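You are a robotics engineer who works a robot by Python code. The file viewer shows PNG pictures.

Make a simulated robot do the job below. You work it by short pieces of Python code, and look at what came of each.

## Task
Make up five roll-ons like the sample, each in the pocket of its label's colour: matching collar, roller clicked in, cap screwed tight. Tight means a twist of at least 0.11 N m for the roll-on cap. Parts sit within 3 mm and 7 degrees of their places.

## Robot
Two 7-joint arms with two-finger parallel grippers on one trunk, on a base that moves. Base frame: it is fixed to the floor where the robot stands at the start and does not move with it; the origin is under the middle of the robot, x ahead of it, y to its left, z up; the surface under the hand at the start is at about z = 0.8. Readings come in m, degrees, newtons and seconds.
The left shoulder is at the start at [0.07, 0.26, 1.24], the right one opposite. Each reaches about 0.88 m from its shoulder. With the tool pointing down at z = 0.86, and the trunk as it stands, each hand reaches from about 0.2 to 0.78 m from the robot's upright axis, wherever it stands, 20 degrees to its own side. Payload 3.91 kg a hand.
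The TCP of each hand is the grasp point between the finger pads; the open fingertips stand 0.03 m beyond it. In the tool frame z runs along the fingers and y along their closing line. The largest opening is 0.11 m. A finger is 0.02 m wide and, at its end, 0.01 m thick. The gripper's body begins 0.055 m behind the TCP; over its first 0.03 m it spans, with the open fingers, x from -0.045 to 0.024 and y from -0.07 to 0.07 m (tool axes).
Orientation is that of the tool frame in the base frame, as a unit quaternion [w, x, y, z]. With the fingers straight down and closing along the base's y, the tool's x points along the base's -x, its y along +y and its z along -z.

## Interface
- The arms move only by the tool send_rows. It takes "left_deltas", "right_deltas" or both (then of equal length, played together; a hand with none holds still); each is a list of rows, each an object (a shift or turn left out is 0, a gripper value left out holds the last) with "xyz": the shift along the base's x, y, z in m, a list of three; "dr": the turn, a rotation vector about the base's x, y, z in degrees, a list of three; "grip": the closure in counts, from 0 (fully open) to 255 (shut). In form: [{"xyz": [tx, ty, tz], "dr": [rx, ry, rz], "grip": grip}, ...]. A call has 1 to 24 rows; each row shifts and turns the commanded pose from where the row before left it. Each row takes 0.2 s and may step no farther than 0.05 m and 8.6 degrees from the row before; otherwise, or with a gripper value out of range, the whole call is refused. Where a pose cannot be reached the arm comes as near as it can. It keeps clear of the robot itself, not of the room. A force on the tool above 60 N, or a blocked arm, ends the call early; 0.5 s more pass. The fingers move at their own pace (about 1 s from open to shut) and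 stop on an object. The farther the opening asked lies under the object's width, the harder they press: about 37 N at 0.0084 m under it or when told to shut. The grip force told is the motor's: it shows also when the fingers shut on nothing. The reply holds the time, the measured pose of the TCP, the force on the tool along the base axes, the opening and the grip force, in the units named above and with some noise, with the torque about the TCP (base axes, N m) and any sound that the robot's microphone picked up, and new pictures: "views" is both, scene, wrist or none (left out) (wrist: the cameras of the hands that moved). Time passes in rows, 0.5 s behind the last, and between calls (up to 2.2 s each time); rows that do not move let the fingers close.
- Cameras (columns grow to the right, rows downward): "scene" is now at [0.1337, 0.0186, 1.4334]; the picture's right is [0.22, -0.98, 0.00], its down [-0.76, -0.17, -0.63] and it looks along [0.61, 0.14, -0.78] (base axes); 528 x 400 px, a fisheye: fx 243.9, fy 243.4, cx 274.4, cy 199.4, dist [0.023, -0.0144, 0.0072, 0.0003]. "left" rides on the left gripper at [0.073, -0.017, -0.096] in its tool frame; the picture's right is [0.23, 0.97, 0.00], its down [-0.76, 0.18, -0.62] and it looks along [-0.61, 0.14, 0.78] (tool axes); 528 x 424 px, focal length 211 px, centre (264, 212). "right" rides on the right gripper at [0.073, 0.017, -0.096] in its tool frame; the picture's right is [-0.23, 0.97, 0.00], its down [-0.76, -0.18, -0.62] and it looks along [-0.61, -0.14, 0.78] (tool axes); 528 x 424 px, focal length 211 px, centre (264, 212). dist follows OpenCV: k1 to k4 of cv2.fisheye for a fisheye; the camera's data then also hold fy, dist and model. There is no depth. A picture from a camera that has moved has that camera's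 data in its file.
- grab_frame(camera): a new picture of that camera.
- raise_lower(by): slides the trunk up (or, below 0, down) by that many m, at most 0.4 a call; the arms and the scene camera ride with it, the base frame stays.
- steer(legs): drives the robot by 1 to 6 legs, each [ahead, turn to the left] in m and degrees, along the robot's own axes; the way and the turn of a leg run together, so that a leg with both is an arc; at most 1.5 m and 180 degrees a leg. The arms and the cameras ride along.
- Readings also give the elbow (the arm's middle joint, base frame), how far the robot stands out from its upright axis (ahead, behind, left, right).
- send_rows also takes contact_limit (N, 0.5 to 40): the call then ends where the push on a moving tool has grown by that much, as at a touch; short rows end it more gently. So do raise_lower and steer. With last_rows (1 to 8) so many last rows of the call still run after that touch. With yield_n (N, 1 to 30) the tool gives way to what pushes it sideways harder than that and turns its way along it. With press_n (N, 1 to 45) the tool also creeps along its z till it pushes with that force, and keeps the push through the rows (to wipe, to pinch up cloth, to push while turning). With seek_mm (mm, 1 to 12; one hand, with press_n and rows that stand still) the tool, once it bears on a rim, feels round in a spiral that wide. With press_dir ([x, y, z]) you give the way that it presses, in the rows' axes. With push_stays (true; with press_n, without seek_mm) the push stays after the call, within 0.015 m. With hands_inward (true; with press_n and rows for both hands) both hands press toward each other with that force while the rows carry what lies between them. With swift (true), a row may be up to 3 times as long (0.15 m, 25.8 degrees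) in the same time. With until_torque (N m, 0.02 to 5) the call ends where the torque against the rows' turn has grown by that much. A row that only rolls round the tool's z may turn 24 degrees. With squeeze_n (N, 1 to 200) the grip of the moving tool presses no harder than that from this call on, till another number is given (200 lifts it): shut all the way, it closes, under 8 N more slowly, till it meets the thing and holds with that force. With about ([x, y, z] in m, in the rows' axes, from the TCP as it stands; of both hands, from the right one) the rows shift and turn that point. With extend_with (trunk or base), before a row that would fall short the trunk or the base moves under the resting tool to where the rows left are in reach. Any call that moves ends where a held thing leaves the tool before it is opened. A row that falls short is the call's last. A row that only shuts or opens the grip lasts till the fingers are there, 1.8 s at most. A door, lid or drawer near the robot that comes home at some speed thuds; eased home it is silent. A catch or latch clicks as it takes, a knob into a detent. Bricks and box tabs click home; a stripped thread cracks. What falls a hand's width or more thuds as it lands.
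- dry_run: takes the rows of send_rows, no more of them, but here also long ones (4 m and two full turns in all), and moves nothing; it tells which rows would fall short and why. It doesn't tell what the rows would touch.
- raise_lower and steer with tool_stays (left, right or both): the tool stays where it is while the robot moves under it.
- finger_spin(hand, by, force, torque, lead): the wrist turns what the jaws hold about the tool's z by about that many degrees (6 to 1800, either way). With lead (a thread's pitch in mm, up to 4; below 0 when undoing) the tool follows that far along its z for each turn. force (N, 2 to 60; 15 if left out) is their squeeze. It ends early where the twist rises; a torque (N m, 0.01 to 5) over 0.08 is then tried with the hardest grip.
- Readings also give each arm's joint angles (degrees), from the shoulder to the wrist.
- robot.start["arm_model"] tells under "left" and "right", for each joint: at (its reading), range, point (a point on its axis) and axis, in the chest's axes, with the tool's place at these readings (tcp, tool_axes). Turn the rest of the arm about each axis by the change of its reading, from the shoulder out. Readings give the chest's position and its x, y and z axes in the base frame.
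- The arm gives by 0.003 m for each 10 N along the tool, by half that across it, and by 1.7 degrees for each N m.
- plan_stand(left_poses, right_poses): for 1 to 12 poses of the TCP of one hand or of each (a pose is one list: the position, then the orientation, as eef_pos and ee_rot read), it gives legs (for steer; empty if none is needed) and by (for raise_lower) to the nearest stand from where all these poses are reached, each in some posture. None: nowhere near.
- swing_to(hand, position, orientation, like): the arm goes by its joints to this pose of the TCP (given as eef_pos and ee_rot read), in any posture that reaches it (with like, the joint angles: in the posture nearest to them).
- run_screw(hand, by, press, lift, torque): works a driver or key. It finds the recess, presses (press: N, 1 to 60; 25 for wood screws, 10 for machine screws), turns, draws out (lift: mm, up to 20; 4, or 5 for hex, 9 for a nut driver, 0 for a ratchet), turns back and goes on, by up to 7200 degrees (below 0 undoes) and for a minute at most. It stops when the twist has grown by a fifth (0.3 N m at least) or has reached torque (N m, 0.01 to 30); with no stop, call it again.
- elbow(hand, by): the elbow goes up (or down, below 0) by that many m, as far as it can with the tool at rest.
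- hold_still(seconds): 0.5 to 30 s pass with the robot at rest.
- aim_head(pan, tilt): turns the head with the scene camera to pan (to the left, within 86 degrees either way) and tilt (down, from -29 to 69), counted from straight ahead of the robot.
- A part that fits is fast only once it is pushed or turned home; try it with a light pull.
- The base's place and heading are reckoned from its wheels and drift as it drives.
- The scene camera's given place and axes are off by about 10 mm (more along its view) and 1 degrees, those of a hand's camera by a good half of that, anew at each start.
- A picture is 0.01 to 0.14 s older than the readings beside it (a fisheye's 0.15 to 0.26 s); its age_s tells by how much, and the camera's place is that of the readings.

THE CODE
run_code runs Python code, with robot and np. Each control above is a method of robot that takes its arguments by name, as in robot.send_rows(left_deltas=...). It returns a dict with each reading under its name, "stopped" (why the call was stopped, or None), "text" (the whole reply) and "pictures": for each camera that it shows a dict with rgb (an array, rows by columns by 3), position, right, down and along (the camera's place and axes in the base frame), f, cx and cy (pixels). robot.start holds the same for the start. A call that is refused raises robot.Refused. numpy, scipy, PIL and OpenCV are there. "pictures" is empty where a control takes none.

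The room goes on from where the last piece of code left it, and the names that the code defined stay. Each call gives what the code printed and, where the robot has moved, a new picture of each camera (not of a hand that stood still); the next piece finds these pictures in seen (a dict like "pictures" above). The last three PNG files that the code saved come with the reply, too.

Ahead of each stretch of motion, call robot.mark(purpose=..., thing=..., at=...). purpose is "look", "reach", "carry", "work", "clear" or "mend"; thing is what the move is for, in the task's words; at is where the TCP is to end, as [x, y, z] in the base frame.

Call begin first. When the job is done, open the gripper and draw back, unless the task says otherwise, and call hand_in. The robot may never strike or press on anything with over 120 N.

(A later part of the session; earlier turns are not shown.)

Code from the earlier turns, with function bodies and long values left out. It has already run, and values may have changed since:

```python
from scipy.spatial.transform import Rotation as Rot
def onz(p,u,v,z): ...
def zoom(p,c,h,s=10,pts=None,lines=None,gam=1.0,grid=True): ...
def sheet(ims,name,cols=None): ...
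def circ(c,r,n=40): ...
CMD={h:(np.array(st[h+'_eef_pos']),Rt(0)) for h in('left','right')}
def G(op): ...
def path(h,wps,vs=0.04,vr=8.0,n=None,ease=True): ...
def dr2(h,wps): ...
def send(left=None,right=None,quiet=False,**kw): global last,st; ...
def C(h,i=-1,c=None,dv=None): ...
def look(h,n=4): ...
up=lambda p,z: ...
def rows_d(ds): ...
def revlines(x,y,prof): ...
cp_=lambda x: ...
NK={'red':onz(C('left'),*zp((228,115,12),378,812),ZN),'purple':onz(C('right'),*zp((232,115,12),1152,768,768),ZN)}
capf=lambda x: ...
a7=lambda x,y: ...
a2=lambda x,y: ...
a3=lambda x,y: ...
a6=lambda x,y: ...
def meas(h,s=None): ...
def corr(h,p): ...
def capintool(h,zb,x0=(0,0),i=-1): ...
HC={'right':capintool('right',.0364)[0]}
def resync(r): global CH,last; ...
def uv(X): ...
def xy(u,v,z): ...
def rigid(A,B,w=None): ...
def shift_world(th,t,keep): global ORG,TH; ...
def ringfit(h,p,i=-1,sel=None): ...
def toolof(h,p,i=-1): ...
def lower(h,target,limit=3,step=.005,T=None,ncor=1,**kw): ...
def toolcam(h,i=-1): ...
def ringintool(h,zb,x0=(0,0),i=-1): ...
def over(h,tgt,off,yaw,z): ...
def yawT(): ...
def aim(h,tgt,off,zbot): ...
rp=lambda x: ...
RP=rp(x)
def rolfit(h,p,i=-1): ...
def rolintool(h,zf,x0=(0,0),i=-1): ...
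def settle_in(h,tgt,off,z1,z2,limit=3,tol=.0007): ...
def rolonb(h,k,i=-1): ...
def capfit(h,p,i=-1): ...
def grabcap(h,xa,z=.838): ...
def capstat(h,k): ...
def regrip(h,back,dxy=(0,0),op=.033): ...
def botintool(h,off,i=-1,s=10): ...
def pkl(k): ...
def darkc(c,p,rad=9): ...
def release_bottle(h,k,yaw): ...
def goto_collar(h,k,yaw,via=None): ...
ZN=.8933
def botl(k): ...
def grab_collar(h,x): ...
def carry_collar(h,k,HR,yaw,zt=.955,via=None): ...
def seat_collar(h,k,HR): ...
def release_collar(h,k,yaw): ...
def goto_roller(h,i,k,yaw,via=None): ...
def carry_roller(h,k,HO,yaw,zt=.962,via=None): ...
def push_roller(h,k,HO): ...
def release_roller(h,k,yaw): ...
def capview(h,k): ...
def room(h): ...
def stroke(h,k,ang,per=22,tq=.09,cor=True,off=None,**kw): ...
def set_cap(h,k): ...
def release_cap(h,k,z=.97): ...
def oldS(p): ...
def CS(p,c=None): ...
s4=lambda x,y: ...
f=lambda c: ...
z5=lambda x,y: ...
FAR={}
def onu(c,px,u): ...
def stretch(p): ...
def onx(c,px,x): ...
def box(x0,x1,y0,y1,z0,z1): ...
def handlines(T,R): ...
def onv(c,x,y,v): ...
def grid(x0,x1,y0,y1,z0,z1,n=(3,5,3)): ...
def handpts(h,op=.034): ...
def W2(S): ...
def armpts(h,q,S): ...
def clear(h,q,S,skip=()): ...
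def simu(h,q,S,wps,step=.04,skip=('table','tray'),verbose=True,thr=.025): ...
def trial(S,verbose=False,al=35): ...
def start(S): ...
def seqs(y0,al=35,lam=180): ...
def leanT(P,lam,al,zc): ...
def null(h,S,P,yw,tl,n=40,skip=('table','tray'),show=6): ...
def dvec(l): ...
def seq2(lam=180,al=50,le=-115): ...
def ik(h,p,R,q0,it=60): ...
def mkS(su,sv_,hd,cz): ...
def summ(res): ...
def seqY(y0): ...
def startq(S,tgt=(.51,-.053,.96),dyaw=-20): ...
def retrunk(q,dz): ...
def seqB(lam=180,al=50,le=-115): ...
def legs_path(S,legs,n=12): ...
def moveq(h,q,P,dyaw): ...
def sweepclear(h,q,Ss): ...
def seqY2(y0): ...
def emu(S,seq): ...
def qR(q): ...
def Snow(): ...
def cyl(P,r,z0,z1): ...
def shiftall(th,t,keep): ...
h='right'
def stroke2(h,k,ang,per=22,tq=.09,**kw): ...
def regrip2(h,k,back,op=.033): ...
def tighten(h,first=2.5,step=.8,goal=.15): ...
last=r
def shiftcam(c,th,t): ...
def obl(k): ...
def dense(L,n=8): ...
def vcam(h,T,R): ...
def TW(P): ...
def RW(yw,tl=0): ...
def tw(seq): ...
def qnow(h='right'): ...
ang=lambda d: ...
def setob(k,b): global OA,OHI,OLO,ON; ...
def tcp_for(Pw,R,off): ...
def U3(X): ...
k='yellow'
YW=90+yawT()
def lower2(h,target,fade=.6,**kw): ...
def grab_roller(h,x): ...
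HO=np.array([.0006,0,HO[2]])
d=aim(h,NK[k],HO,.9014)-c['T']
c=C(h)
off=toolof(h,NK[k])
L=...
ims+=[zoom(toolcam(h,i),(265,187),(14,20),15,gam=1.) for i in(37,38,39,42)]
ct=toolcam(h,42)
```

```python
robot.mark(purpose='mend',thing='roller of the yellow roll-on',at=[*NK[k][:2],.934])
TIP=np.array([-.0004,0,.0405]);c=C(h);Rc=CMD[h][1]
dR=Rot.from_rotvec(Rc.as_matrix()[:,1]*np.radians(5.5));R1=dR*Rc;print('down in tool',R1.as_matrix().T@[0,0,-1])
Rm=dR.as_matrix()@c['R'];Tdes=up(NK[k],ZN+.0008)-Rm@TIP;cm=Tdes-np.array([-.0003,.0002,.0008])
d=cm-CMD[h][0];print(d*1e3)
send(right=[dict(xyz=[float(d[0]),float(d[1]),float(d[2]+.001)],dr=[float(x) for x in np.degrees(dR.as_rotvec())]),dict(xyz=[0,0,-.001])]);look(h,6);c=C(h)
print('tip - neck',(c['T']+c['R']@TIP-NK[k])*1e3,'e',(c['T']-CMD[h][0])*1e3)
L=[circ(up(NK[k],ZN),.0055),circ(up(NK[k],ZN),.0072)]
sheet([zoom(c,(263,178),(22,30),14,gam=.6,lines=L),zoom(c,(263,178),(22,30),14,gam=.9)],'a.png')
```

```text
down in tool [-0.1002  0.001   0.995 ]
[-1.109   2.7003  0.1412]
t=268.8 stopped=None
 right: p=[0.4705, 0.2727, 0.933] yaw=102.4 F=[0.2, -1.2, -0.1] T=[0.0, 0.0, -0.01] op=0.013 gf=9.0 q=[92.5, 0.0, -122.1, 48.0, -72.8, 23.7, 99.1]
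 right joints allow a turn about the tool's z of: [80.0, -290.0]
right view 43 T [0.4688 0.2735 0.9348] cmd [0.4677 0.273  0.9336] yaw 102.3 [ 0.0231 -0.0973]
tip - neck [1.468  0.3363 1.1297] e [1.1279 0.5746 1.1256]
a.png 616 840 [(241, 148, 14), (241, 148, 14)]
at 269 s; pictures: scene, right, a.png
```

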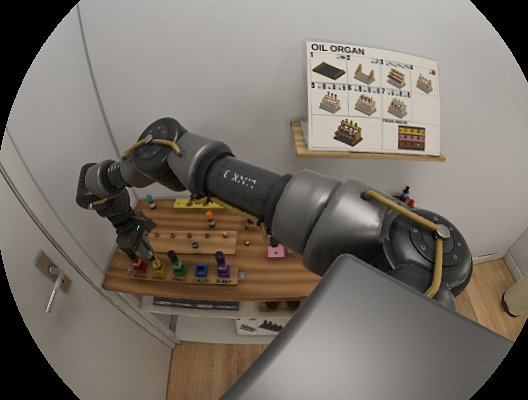

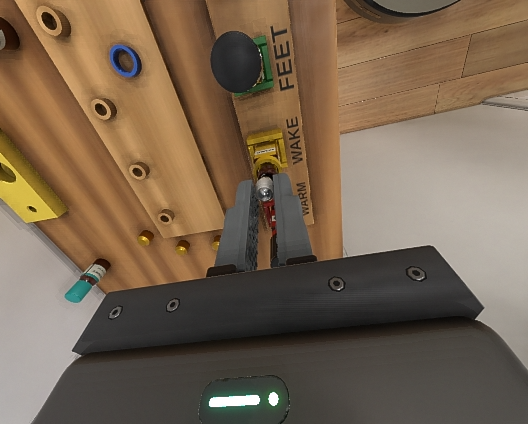

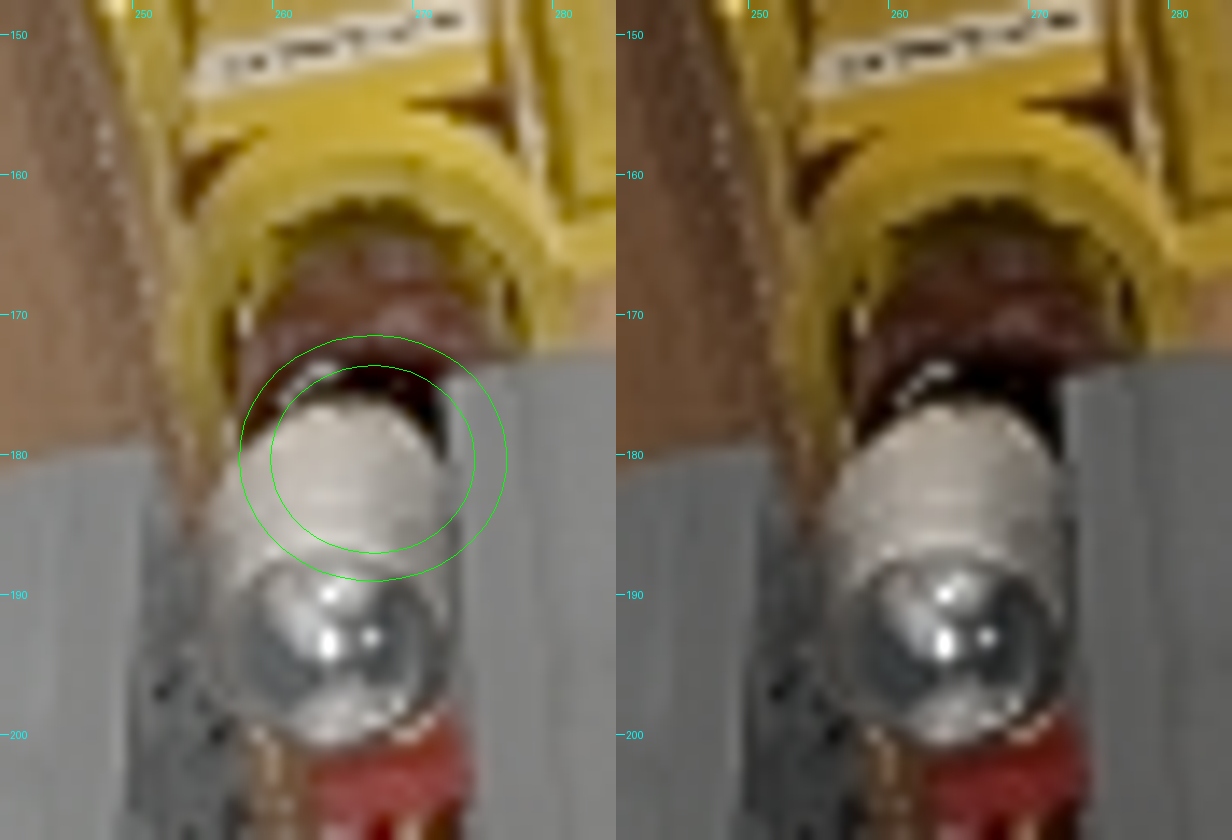

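```python
send(right=rows_d([[-.0008,-.0003,-.0005]]));look(h,6);c=C(h)
print('tip - neck',(c['T']+c['R']@TIP-NK[k])*1e3,'e',(c['T']-CMD[h][0])*1e3)
L=[circ(up(NK[k],ZN),.0055),circ(up(NK[k],ZN),.0072)]
sheet([zoom(c,(263,178),(22,30),14,gam=.6,lines=L),zoom(c,(263,178),(22,30),14,gam=.9)],'a.png')
```

```text
t=269.4 stopped=None
 right: p=[0.4683, 0.2735, 0.9338] yaw=102.3 F=[0.1, 0.4, 0.2] T=[-0.02, 0.01, 0.03] op=0.013 gf=8.8 q=[92.5, 0.3, -121.8, 48.6, -72.8, 23.2, 99.4]
 right joints allow a turn about the tool's z of: [80.0, -290.0]
right view 44 T [0.4683 0.2733 0.9345] cmd [0.4669 0.2727 0.9331] yaw 102.2 [ 0.0245 -0.0967]
tip - neck [0.979  0.1032 0.8404] e [1.3796 0.6164 1.3371]
a.png 616 840 [(241, 148, 14), (241, 148, 14)]
at 269 s; pictures: scene, a.png
```

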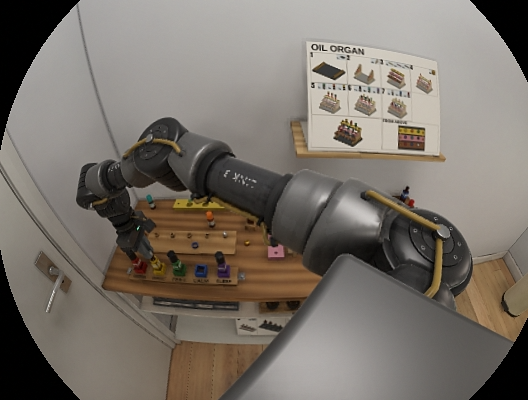

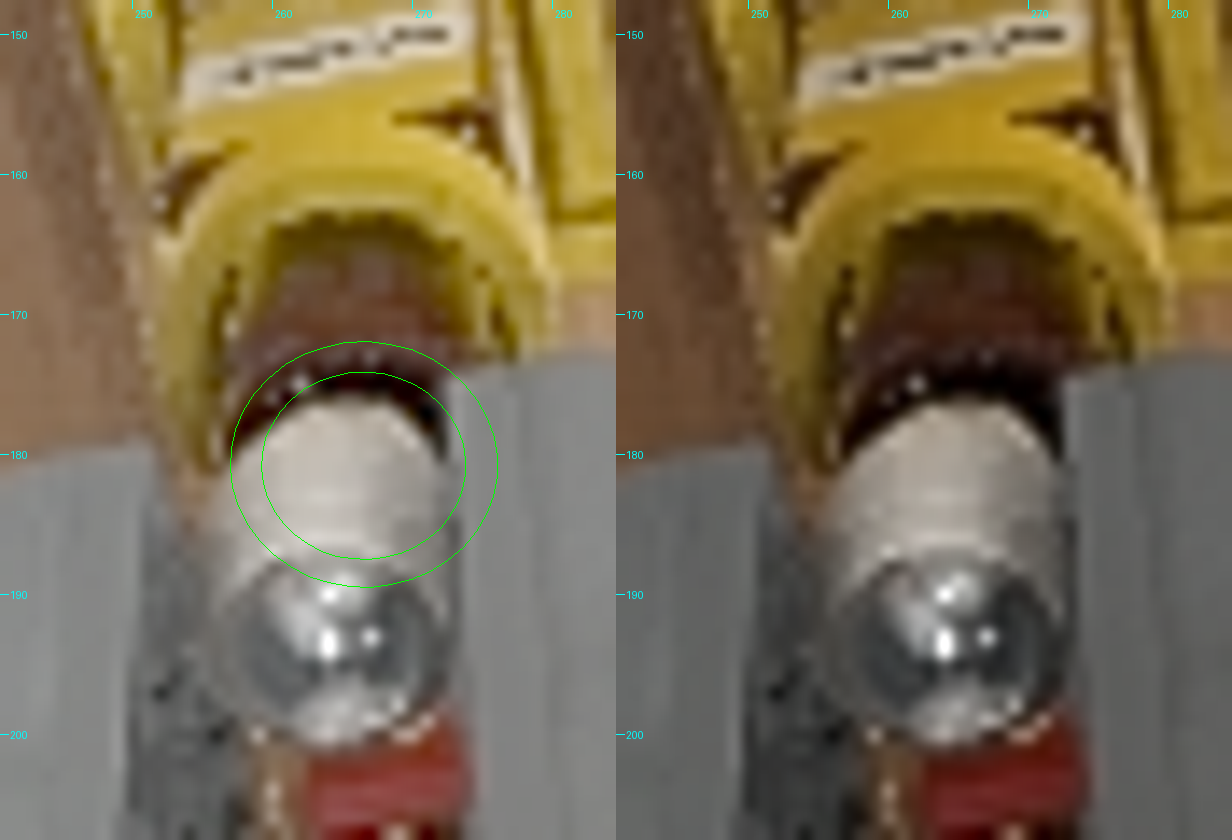

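```python
robot.mark(purpose='work',thing='roller of the yellow roll-on',at=[*NK[k][:2],.926])
r=send(right=rows_d([[-.0006,-.0001,-.0002],[0,0,-.0008],[0,0,-.0012],[0,0,-.0015]]),contact_limit=2.5);look(h,6);c=C(h)
dd=(c['T']+c['R']@TIP-NK[k]);print('tip - neck',dd*1e3)
sheet([zoom(c,(263,178),(22,30),14,gam=.6,lines=L),zoom(c,(263,178),(22,30),14,gam=.9)],'b.png')
if dd[2]<-.0015:
    r=send(right=rows_d([[0,0,-.003]]*4),contact_limit=7);look(h,6);c=C(h);print('tip - neck',(c['T']+c['R']@TIP-NK[k])*1e3,[l for l in r['text'].split('\n') if 'snap' in l or 'sound' in l])
    sheet([zoom(c,(262,180),(30,38),12,gam=.6)],'a.png')
```

```text
t=270.7 stopped=None
 right: p=[0.4671, 0.2727, 0.9278] yaw=102.4 F=[0.8, -0.1, -0.6] T=[-0.01, 0.02, -0.01] op=0.013 gf=8.4 q=[91.9, 0.0, -121.8, 48.2, -72.6, 23.0, 99.5]
 right joints allow a turn about the tool's z of: [80.0, -290.0]
right view 45 T [0.466  0.273  0.9292] cmd [0.4663 0.2726 0.9294] yaw 102.2 [ 0.0234 -0.0983]
tip - neck [-1.3234 -0.228  -4.4629]
b.png 616 840 [(241, 148, 14), (241, 148, 14)]
t=272.0 stopped=stopped in row 4 (right hand): the force on the tool changed by as much as was asked; the commanded pose now lies on the row's line, as far along as the tool got
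 right: p=[0.4662, 0.2718, 0.9251] yaw=102.4 F=[0.0, -0.1, 0.2] T=[0.02, -0.03, 0.02] op=0.013 gf=9.3 q=[91.5, 0.0, -121.8, 47.8, -72.5, 22.8, 99.3]
 right joints allow a turn about the tool's z of: [80.0, -290.0]
 heard: snap
 stopped in row 4 (right hand): the force on the tool changed by as much as was asked; the commanded pose now lies on the row's line, as far along as the tool got
right view 46 T [0.4668 0.2726 0.9259] cmd [0.4662 0.2718 0.9251] yaw 102.2 [ 0.0236 -0.0982]
tip - neck [-0.5764 -0.6385 -7.7004] ['heard: snap']
a.png 720 912 [(232, 142, 12)]
at 272 s; pictures: scene, right, b.png, a.png
```

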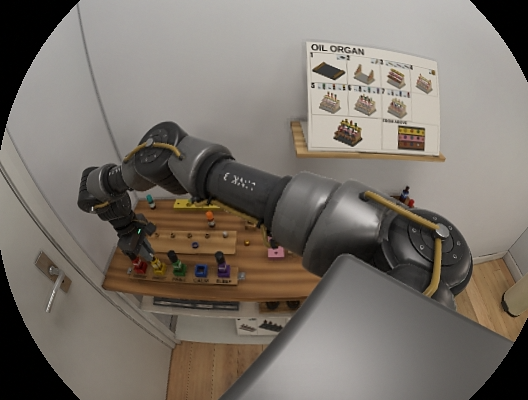

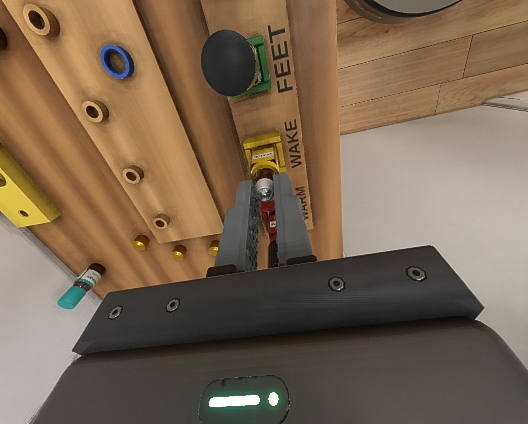

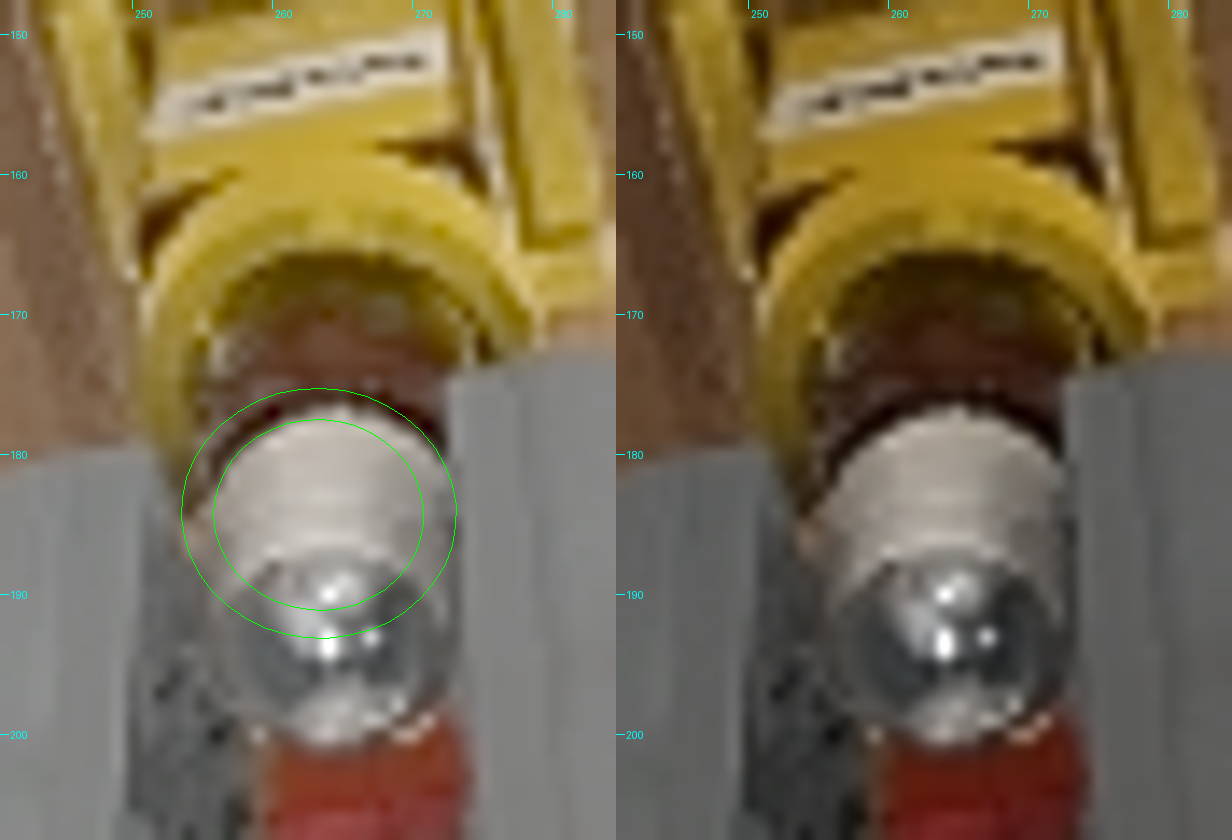

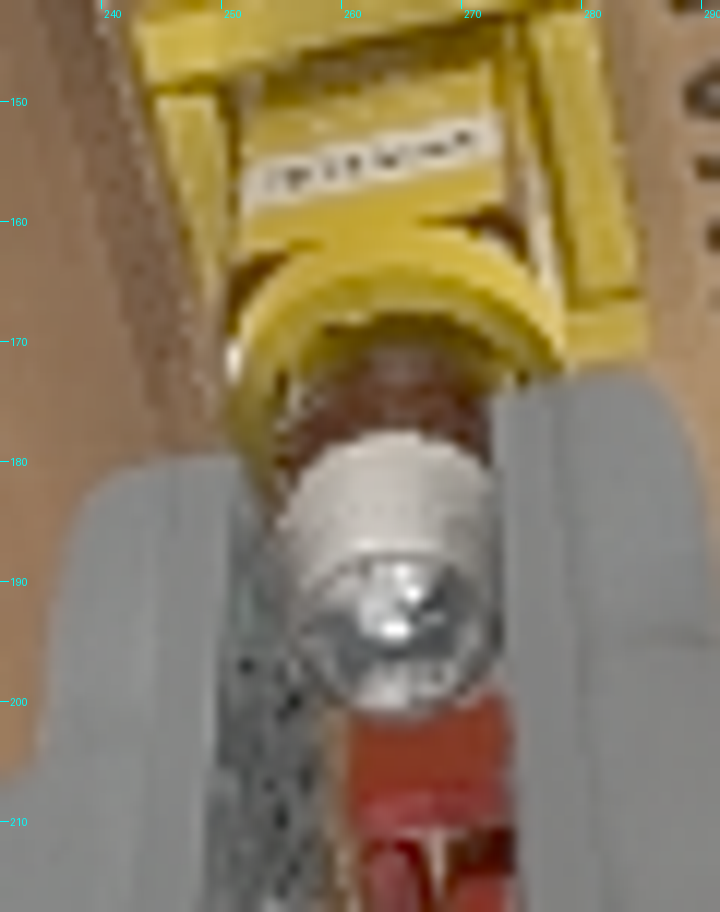

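```python
robot.mark(purpose='clear',thing='roller of the yellow roll-on',at=[*NK[k][:2],.96])
send(right=[{'grip':G(.036)}]+path(h,[(up(NK[k],.962),YW)],vs=.03));look(h,6)
x,e,z=rolonb(h,k);print('roller',uv(x),e,'neck was',uv(NK[k]));NK[k]=up(x,ZN);z.save('a.png')
D=uv(FAR['capD'])
seq=[('v',(.555,.12,.966),100,0),('v',(.565,-.05,.966),125,0),('v',(.55,-.25,.96),155,0),('v',(.555,-.45,.945),190,0),('v',(.578,-.61,.915),228,0),('h',(*D,.893),235,0),('h',(*D,.872),235,0)]
simu(h,qnow(),Snow(),seq+[('g',(*D,.838),235,0)],thr=.04);print(dr2(h,tw(seq)));print(len(path(h,tw(seq),vs=.046,vr=8.2)))
```

```text
t=273.6 stopped=None
 right: p=[0.4692, 0.2717, 0.963] yaw=101.8 F=[0.3, -0.1, -0.2] T=[-0.01, -0.02, -0.02] op=0.0362 gf=0.0 q=[95.2, 8.1, -114.1, 61.9, -71.1, 15.3, 105.3]
 right joints allow a turn about the tool's z of: [70.0, -300.0]
right view 47 T [0.468  0.2718 0.9623] cmd [0.4682 0.2696 0.962 ] yaw 101.8 [-0.0017  0.006 ]
roller [0.5109 0.1624] 0.14836904819327806 neck was [0.5113 0.163 ]
v         [  97   16 -117   69  -69   15   94] elb [ 0.54 -0.11  1.3 ] ro green:23(hand)
v         [ 103   42 -120  106  -67    4   77] elb [ 0.61 -0.26  1.32] ro green:23(hand) ro purple:26(hand)
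v         [ 111   73 -128  131  -73   -7   40] elb [ 0.59 -0.47  1.3 ] ro purple:35(hand)
v         [  93  110 -105  127  -80   -8  -34] elb [ 0.45 -0.65  1.25] 
v         [  90  123 -109  102  -71   -4 -110] elb [ 0.37 -0.69  1.26] poster:21(J6)
h         [  90  122 -114   92  -66   -1 -125] elb [ 0.38 -0.69  1.26] poster:14(J6) shelf:27(J5)
h         [  92  121 -119   91  -63   -1 -126] elb [ 0.38 -0.69  1.25] poster:18(J6) shelf:23(J5) rail2:33(hand) plate:36(hand)
g         [  97  119 -128   87  -58   -2 -127] elb [ 0.39 -0.68  1.23] poster:5(J5) plate:21(hand) shelf:23(J5) rail2:23(hand) board:32(hand)
every row is in reach
21
at 274 s; pictures: scene, right, a.png
```

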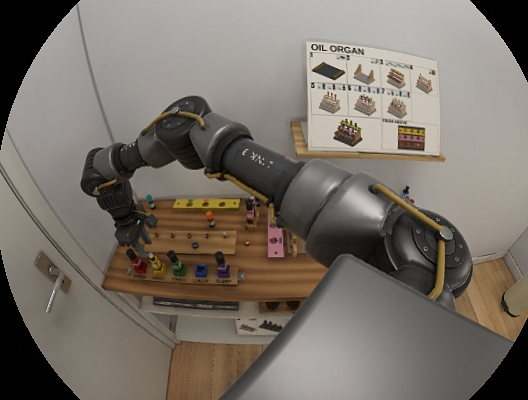

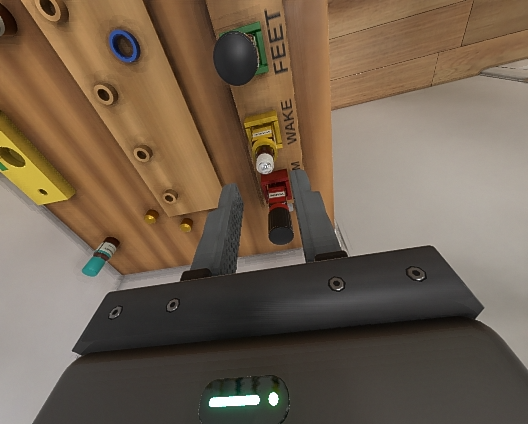

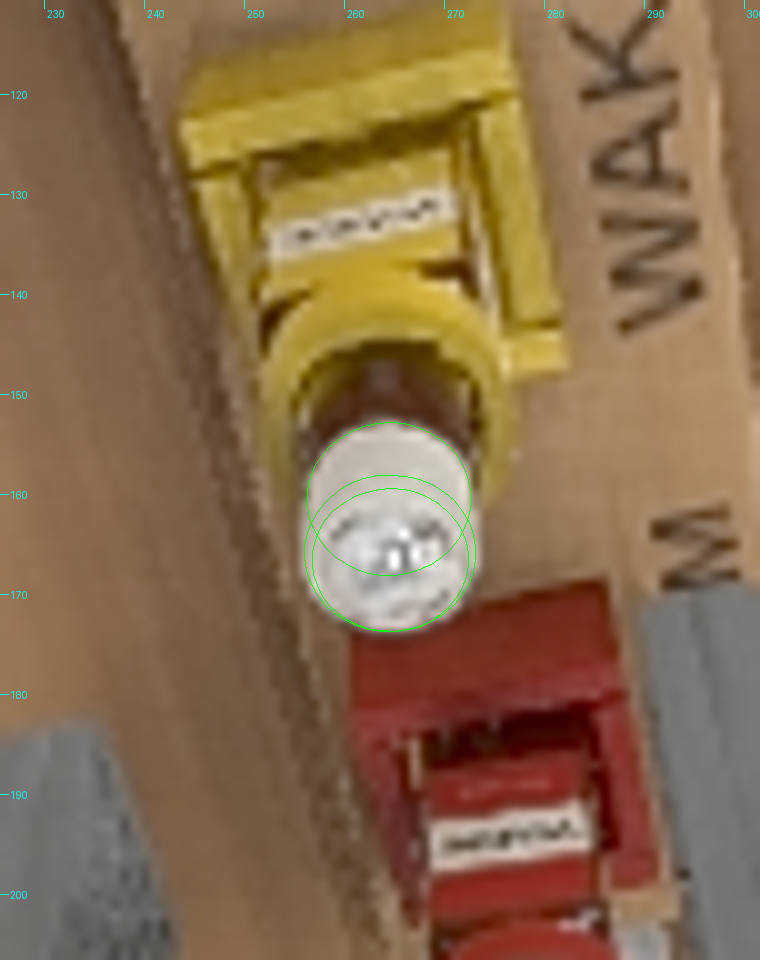

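```python
robot.mark(purpose='reach',thing='cap for the yellow roll-on',at=[*FAR['capD'][:2],.838])
send(right=path(h,tw(seq),vs=.044,vr=8.0));look(h,6);c=C(h)
x,e=capfit(h,FAR['capD']);print('cap',uv(x),e,toolof(h,up(x,.8)),'e',(c['T']-CMD[h][0])*1e3)
zoom(c,(262,175),(36,46),10,gam=.6,lines=revlines(*x[:2],capf(x))).save('a.png')
print({k_:(round(v_[0]*1e3),v_[1]) for k_,v_ in clear(h,qnow(),Snow()).items() if v_[0]<.04})
```

```text
t=278.5 stopped=None
 right: p=[0.712, -0.5065, 0.8731] yaw=-113.3 F=[-0.2, 0.3, -0.5] T=[0.0, 0.01, -0.02] op=0.0362 gf=0.1 q=[78.1, 116.3, -120.3, 91.6, -49.3, 4.3, -119.6]
 right joints allow a turn about the tool's z of: [300.0, -60.0]
right view 48 T [ 0.7126 -0.5067  0.8731] cmd [ 0.7119 -0.5051  0.872 ] yaw -113.3 [-0.0062 -0.0032]
cap [ 0.5878 -0.6464] 0.2636261060034245 [ 0.0008 -0.0007  0.0731] e [ 0.7769 -1.6549  1.0858]
{'shelf': (24, 'J5'), 'plate': (37, 'hand'), 'rail2': (33, 'hand'), 'poster': (20, 'J5')}
at 279 s; pictures: scene, right, a.png
```

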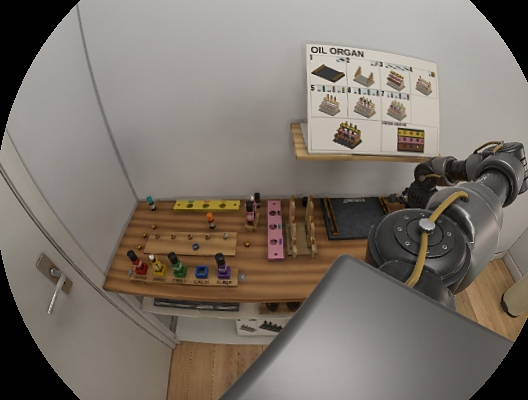

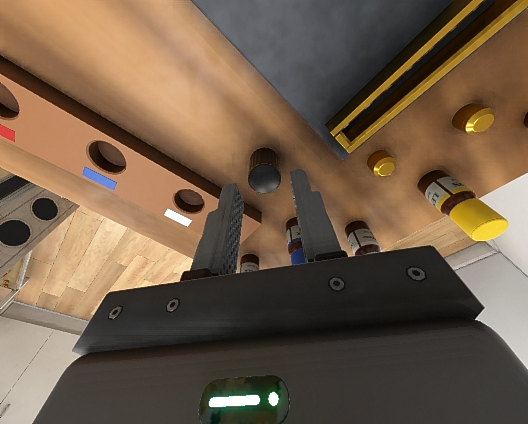

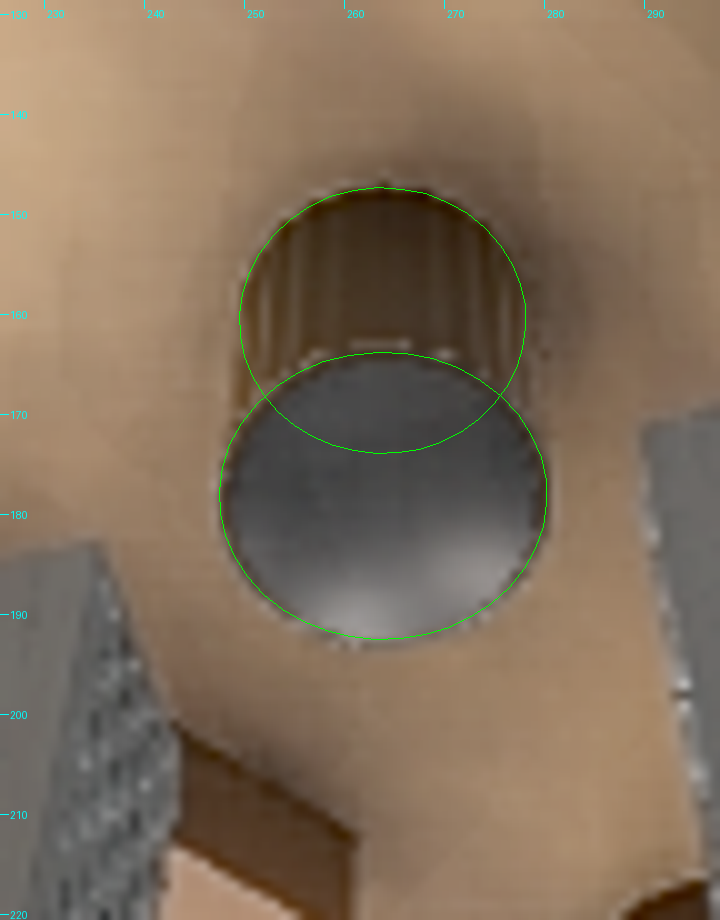

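```python
e_=C(h)['T']-CMD[h][0];a=grabcap(h,x[:2]+.4*e_[:2]);print(a,last['right_opening'])
def capseq(yw_end):
    N=U3(over(h,NK[k],HC[h],yw_end+yawT(),.912+HC[h][2]));p0=U3(CMD[h][0])
    return [('l',p0+[0,0,.025],235,0),('v',(.57,-.59,.91),243,0),('v',(.555,-.45,.95),262,0),('v',(.55,-.25,.968),290,0),('v',(.565,-.05,.972),322,0),('v',(.555,.12,.972),yw_end-8,0),('n',N+[.004,-.003,.018],yw_end,0),('n',N,yw_end,0)]
if a is not None:
    seq=capseq(356);simu(h,qnow(),Snow(),seq,thr=.03);print(dr2(h,tw(seq)));print(len(path(h,tw(seq),vs=.046,vr=8.2)))
```

```text
t=280.6 stopped=None
 right: p=[0.713, -0.5051, 0.8356] yaw=-113.4 F=[1.3, -1.0, -0.1] T=[0.01, 0.01, 0.01] op=0.0362 gf=0.1 q=[83.9, 113.2, -131.0, 87.9, -43.8, 3.9, -119.4]
 right joints allow a turn about the tool's z of: [310.0, -60.0]
right view 49 T [ 0.7127 -0.5041  0.8361] cmd [ 0.7114 -0.505   0.8369] yaw -113.4 [-0.0051 -0.0045]
before [-0.0001 -0.      0.0361] 0.29992903733646353
t=281.9 stopped=None
 right: p=[0.713, -0.5052, 0.836] yaw=-113.4 F=[0.4, 0.0, 0.4] T=[0.03, -0.03, -0.03] op=0.0237 gf=10.5 q=[83.7, 113.2, -131.0, 87.9, -43.8, 4.0, -119.5]
 left_mean force: [-0.13, -0.08, -0.13]
 right_mean force: [0.17, 0.13, 0.22]
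 right joints allow a turn about the tool's z of: [310.0, -60.0]
right view 50 T [ 0.7121 -0.5048  0.8363] cmd [ 0.7114 -0.505   0.8369] yaw -113.3 [-0.007  -0.0051]
held [ 0.0003 -0.      0.0363] 0.35231651412668763
a.png 720 720 [(219, 150, 8)]
[ 0.0003 -0.      0.0363] 0.0237
l         [  80  116 -124   91  -48    4 -120] elb [ 0.41 -0.68  1.28] poster:9(J5) plate:22(hand) shelf:25(J5) rail2:28(hand)
v         [  75  119 -110  107  -56   -2 -118] elb [ 0.4  -0.68  1.31] poster:22(J6)
v         [  73  109  -95  127  -70   -8 -106] elb [ 0.46 -0.65  1.3 ] 
v         [  90   76 -100  131  -82   -7  -95] elb [ 0.59 -0.48  1.27] 
v         [  91   45  -99  104  -81   -2 -123] elb [ 0.61 -0.28  1.28] 
v         [  92   17 -105   66  -78    8 -160] elb [ 0.54 -0.11  1.28] 
n         [  92   10 -106   60  -77    9 -165] elb [ 0.51 -0.07  1.28] ro green:28(hand)
n         [  90    9 -107   59  -75    9 -165] elb [ 0.5  -0.07  1.27] 
every row is in reach
21
at 282 s; pictures: scene, right, a.png
```

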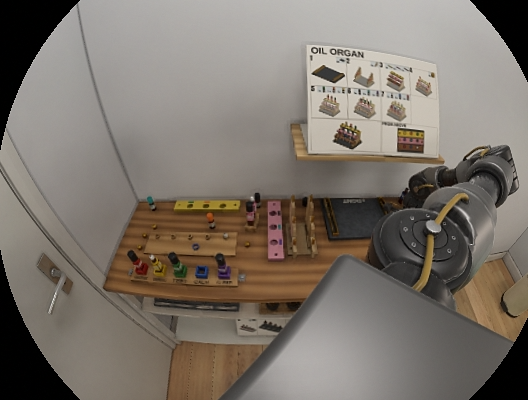

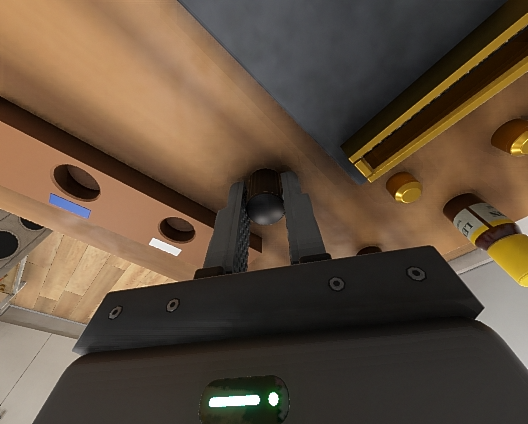

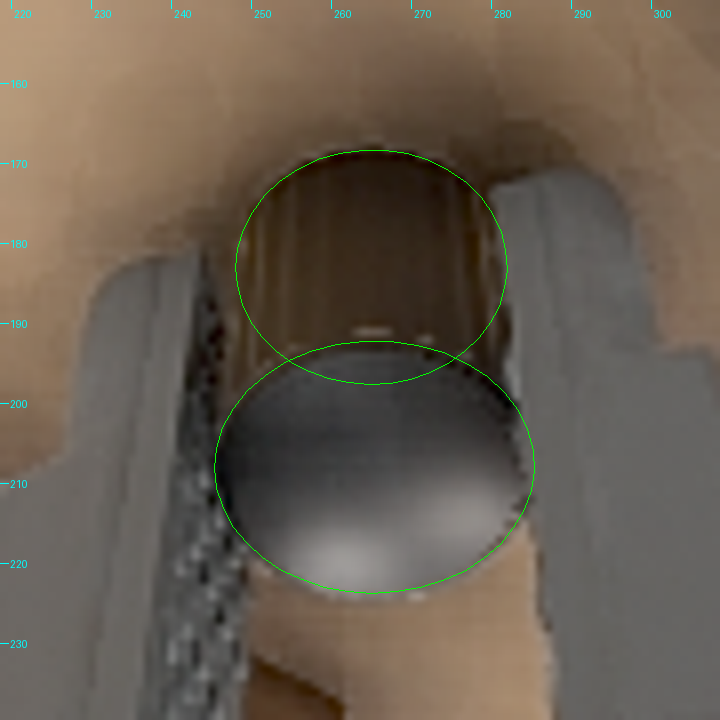

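```python
robot.mark(purpose='carry',thing='cap for the yellow roll-on',at=[*NK[k][:2],.925])
send(right=path(h,tw(seq),vs=.043,vr=8.0));look(h,6);capview(h,k);c=C(h);print('e',(c['T']-CMD[h][0])*1e3)
x,e,z=rolonb(h,k);print('roller',(x[:2]-NK[k][:2])*1e3,e)
```

```text
t=287.0 stopped=None
 right: p=[0.468, 0.2691, 0.9466] yaw=7.6 F=[0.9, -0.9, -0.1] T=[0.0, 0.01, 0.0] op=0.0237 gf=10.2 q=[95.1, 6.7, -120.3, 62.3, -65.8, 17.7, -157.8]
 right joints allow a turn about the tool's z of: [340.0, -30.0]
right view 51 T [0.4683 0.2699 0.9475] cmd [0.4683 0.2691 0.9483] yaw 7.6 [ 0.0065 -0.0038]
cap [ 0.0004 -0.0001  0.0363] 0.2639953205735421 neck [ 0.0007 -0.0006  0.0542]
a.png 864 1152 [(226, 122, 12)]
e [-0.0329  0.8119 -0.8541]
roller [ 1.4625 -1.8955] 0.4431641358293457
at 287 s; pictures: scene, right, a.png
```

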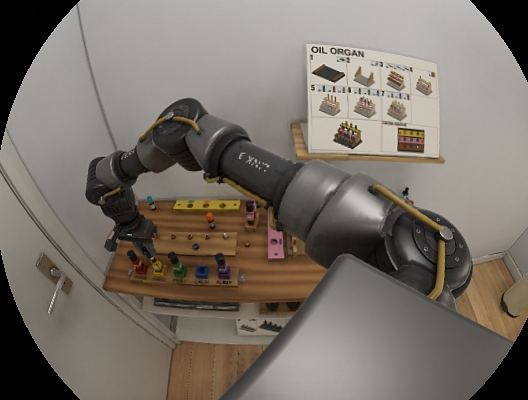

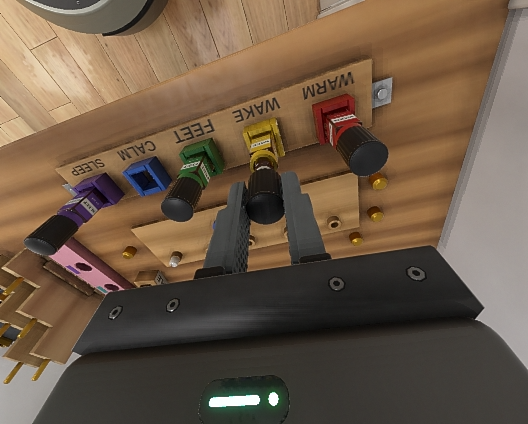

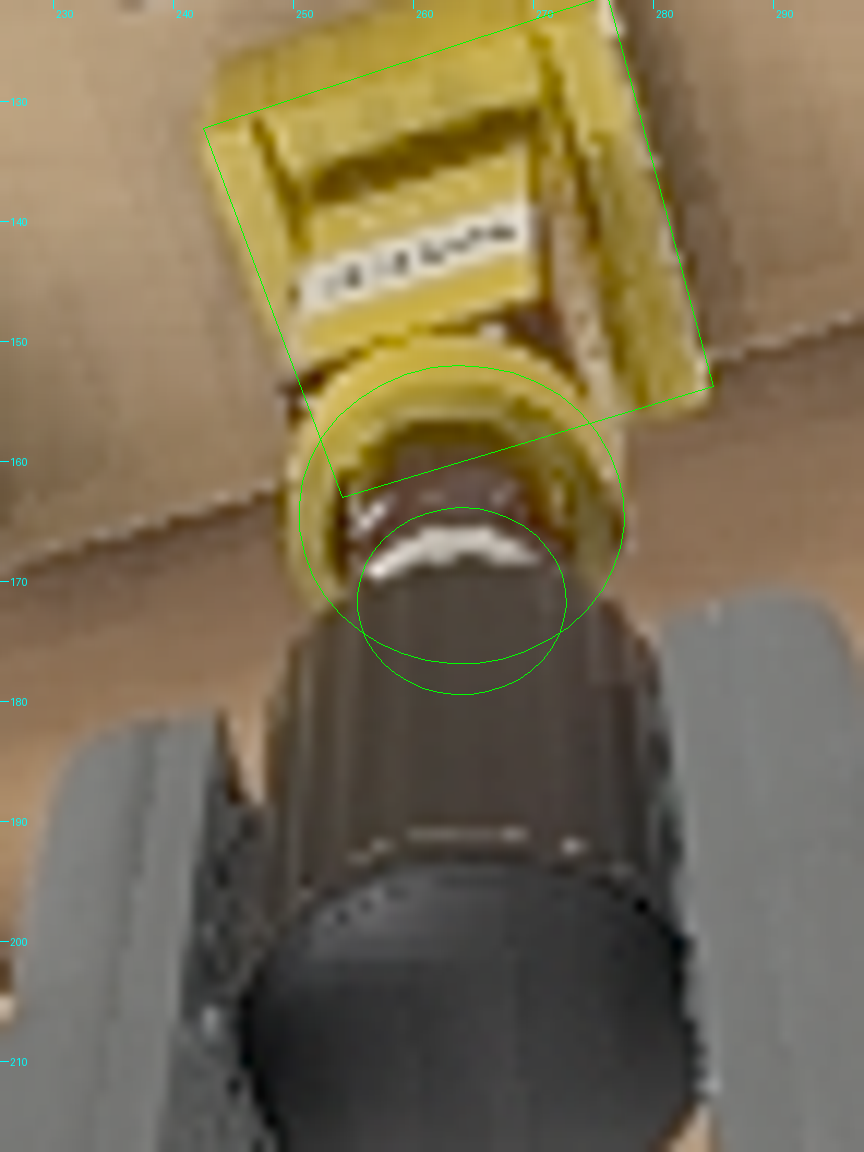

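```python
c=C(h);NK[k]=up(NK[k]+c['R']@np.array([-.001,-.0005,0]),ZN)
r=lower2(h,aim(h,NK[k],HC[h],.884),fade=.3,limit=3,step=.004);look(h);b=C(h)['T'][2]-HC[h][2];print('cap bottom',b,(aim(h,NK[k],HC[h],b)-C(h)['T'])*1e3,room(h))
if .886<b<.8908:
    robot.mark(purpose='work',thing='cap of the yellow roll-on',at=[*NK[k][:2],.92])
    a1=min(room(h)-1,332);print('stroke',a1)
    c=C(h);z=c['R'][:,2];cor=np.degrees(np.cross(z,[0,0,-1.]))*.6;d=(aim(h,NK[k],HC[h],b)-c['T'])[:2]*.5;n=int(np.ceil(a1/22))
    r=send(right=[{'xyz':[float(d[0]),float(d[1]),0],'dr':[float(cor[0]),float(cor[1]),-4]}]+[{'dr':[0,0,-(a1-4)/n]}]*n,press_n=3,until_torque=.09);capstat(h,k)
```

```text
t=289.0 stopped=stopped in row 7 (right hand): the force on the tool changed by as much as was asked; the commanded pose now lies on the row's line, as far along as the tool got
 right: p=[0.4677, 0.2696, 0.9242] yaw=7.5 F=[0.4, -1.1, 1.9] T=[-0.02, -0.03, -0.02] op=0.0237 gf=10.0 q=[92.9, 6.1, -121.2, 60.5, -64.3, 17.0, -158.3]
 right joints allow a turn about the tool's z of: [340.0, -30.0]
 stopped in row 7 (right hand): the force on the tool changed by as much as was asked; the commanded pose now lies on the row's line, as far along as the tool got
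right view 52 T [0.4684 0.2696 0.9258] cmd [0.4677 0.2696 0.9242] yaw 7.5 [ 0.0067 -0.0046]
cap bottom 0.8894389615278682 [ 0.7133 -0.7386  0.0003] 326.3
stroke 325.3
t=292.7 stopped=None
 right: p=[0.4694, 0.269, 0.922] yaw=42.1 F=[-0.1, -1.3, 0.4] T=[-0.02, 0.01, 0.01] op=0.0237 gf=9.9 q=[80.7, 8.2, -87.7, 49.6, -84.8, -7.6, 150.5]
 right joints allow a turn about the tool's z of: [20.0, -350.0]
right view 53 T [0.4695 0.2693 0.9232] cmd [0.4694 0.269  0.922 ] yaw 42.1 [-0.0003 -0.0011]
cap bottom 0.8868 [-0.174  -0.3577]
a.png 720 960 [(226, 132, 10)]
at 293 s; pictures: scene, right, a.png
```

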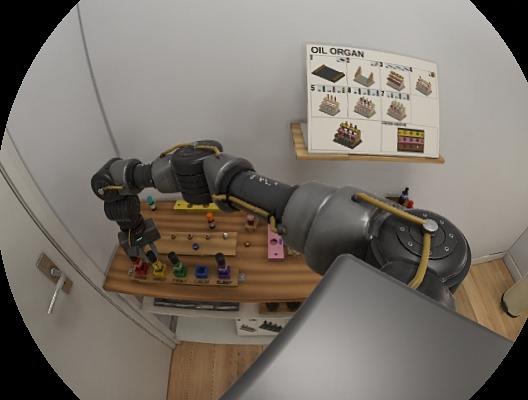

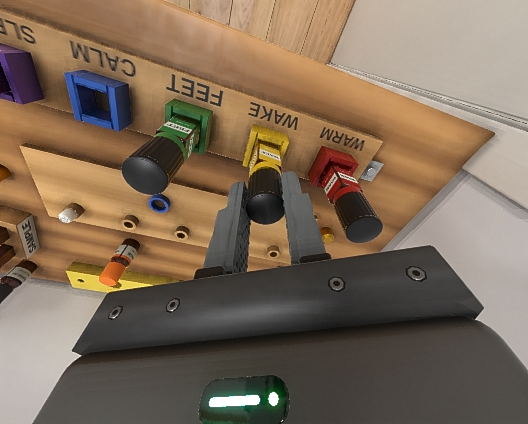

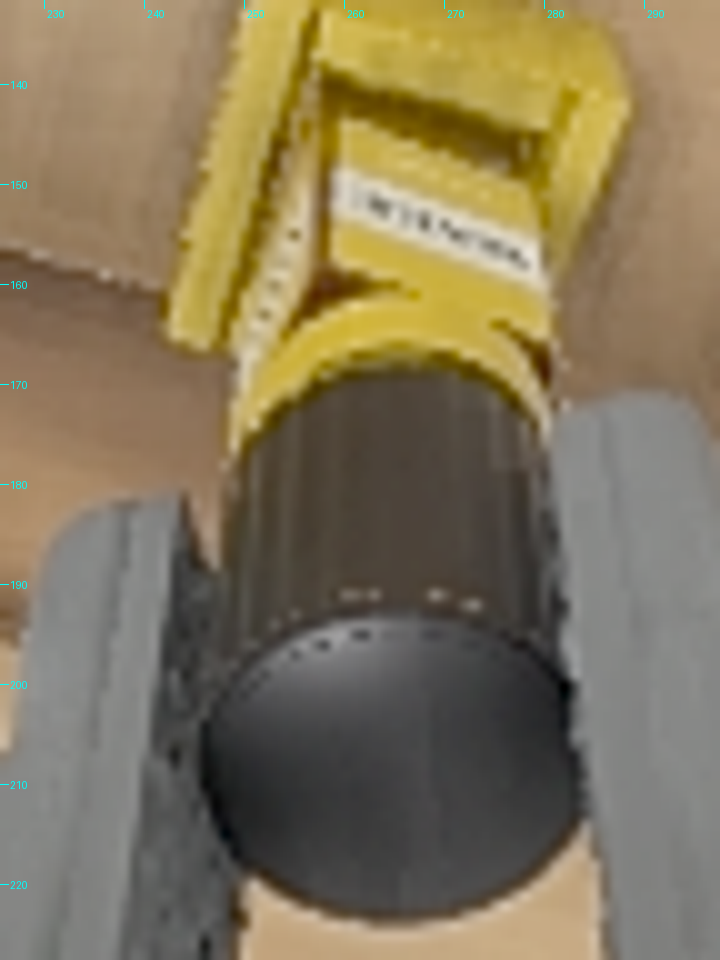

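```python
zz=regrip2(h,k,300);print(room(h))
if abs(HC[h][0])<.0016 and last['right_opening']>.022:
    r=stroke(h,k,298,cor=False)
    if not r['stopped']:
        zz=regrip2(h,k,119);print(room(h));zz.save('b.png')
```

```text
t=297.4 stopped=None
 right: p=[0.4679, 0.2687, 0.9218] yaw=-17.5 F=[-0.5, -0.3, -0.5] T=[-0.01, -0.02, -0.02] op=0.0236 gf=18.3 q=[94.9, 5.7, -127.3, 63.2, -58.2, 19.9, -129.1]
 left_mean force: [-0.03, -0.15, 0.04]
 right_mean force: [-0.11, -0.06, -0.17]
 right joints allow a turn about the tool's z of: [320.0, -50.0]
right view 54 T [0.4695 0.2686 0.9223] cmd [0.4691 0.2686 0.922 ] yaw -17.5 [0.004  0.0028]
cap in tool [ 0.0004 -0.0008  0.0363] 0.8816125923766513 neck [ 0.0005 -0.0002  0.029 ]
297.1
t=300.7 stopped=None
 right: p=[0.4701, 0.2684, 0.9185] yaw=44.3 F=[-0.6, -0.2, 0.2] T=[0.02, 0.01, 0.03] op=0.0236 gf=18.4 q=[79.9, 8.5, -86.5, 49.9, -84.8, -9.1, 148.1]
 right joints allow a turn about the tool's z of: [20.0, -350.0]
right view 55 T [0.4699 0.2687 0.9195] cmd [0.4701 0.2684 0.9185] yaw 44.3 [0.0024 0.0051]
cap bottom 0.8832 [-0.5668  0.0467]
a.png 720 960 [(226, 132, 10)]
t=304.1 stopped=None
 right: p=[0.47, 0.2676, 0.9182] yaw=163.4 F=[-0.1, 0.3, 0.1] T=[0.07, 0.02, 0.01] op=0.0236 gf=17.8 q=[93.3, 6.1, -124.1, 61.7, -61.0, 18.1, 47.6]
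 left_mean force: [-0.08, -0.11, 0.05]
 right_mean force: [0.16, 0.38, 0.11]
 right joints allow a turn about the tool's z of: [140.0, -230.0]
right view 56 T [0.4695 0.2687 0.9191] cmd [0.4696 0.2684 0.9185] yaw 163.5 [0.0029 0.0007]
cap in tool [-0.0013 -0.0004  0.0363] 0.5961846306345552 neck [-0.0004  0.0002  0.0258]
120.4
at 304 s; pictures: scene, right, a.png, b.png
```

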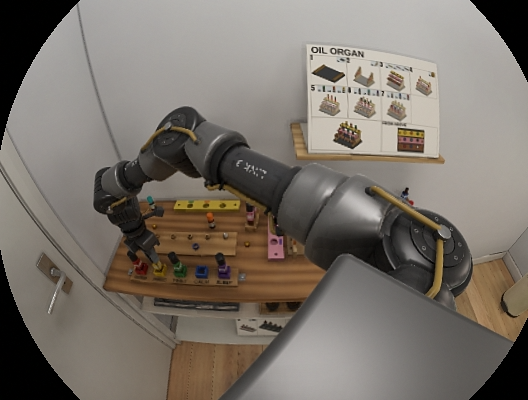

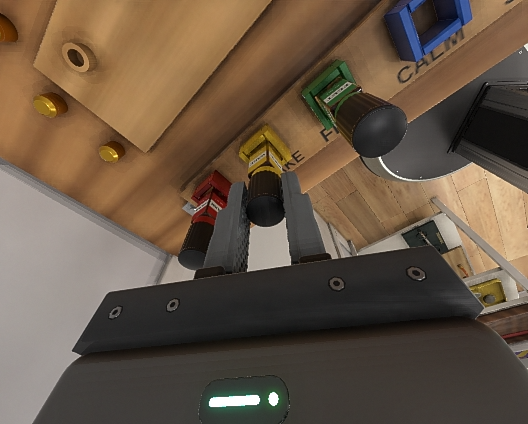

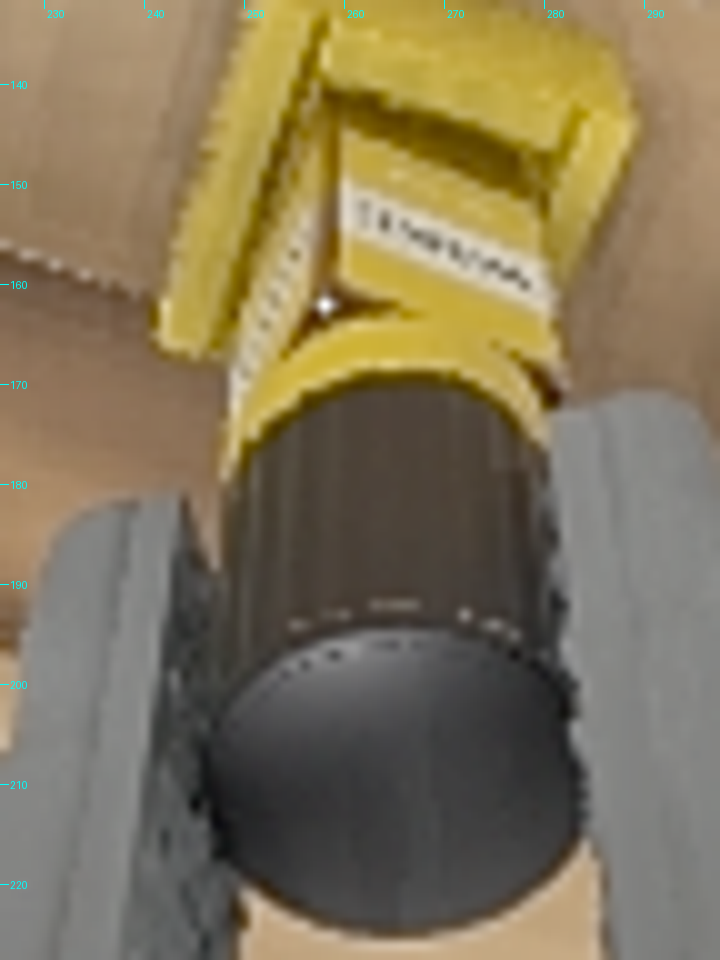

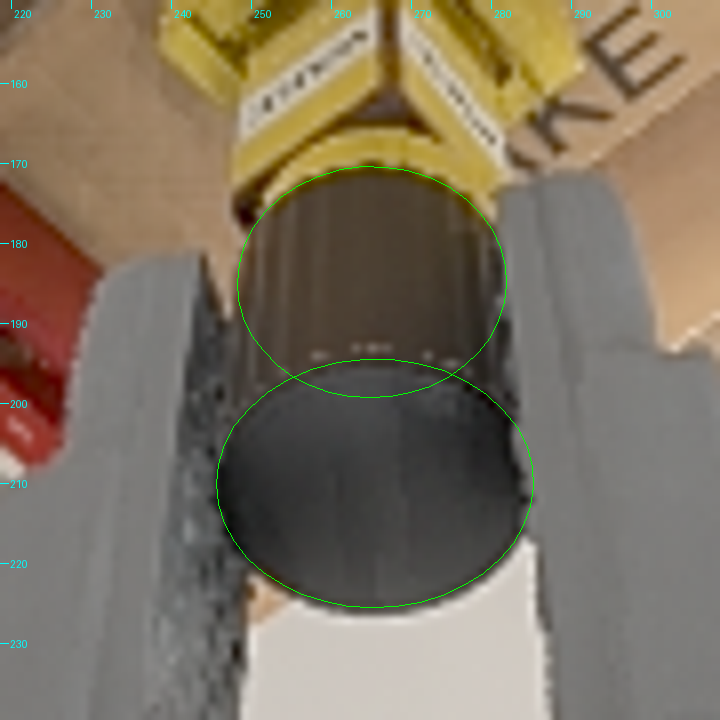

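```python
r=stroke(h,k,120,per=8,tq=.13,cor=False)
if r['stopped'] and 'torque' in r['stopped']:
    print(tighten(h,first=3.6,step=.8,goal=.17))
```

```text
t=307.2 stopped=stopped in row 13 (right hand): the torque grew by the amount asked; the commanded pose is now the measured one
 right: p=[0.4679, 0.2679, 0.9178] yaw=72.8 F=[-0.1, -0.4, 0.4] T=[0.0, -0.01, -0.02] op=0.0236 gf=17.8 q=[84.7, 7.9, -100.9, 53.2, -77.8, 2.7, 125.1]
 right joints allow a turn about the tool's z of: [50.0, -320.0]
 stopped in row 13 (right hand): the torque grew by the amount asked; the commanded pose is now the measured one
right view 57 T [0.4689 0.269  0.9187] cmd [0.4679 0.2679 0.9178] yaw 72.7 [ 0.0018 -0.005 ]
cap bottom 0.8824 [-0.2238 -1.4409]
a.png 720 960 [(226, 132, 10)]
yaw 68.8 [-0.02, 0.0, -0.03] [0.5, -0.2, 0.6] []
yaw 68.3 [0.0, 0.02, 0.01] [0.0, -0.7, 0.0] []
yaw 67.4 [-0.01, 0.04, 0.03] [-0.3, -0.4, -0.8] []
yaw 67.0 [-0.01, -0.01, 0.05] [0.0, -0.2, 0.1] []
yaw 66.3 [0.01, 0.01, 0.21] [-0.3, -0.3, 0.3] []
True
at 311 s; pictures: scene, right, a.png
```

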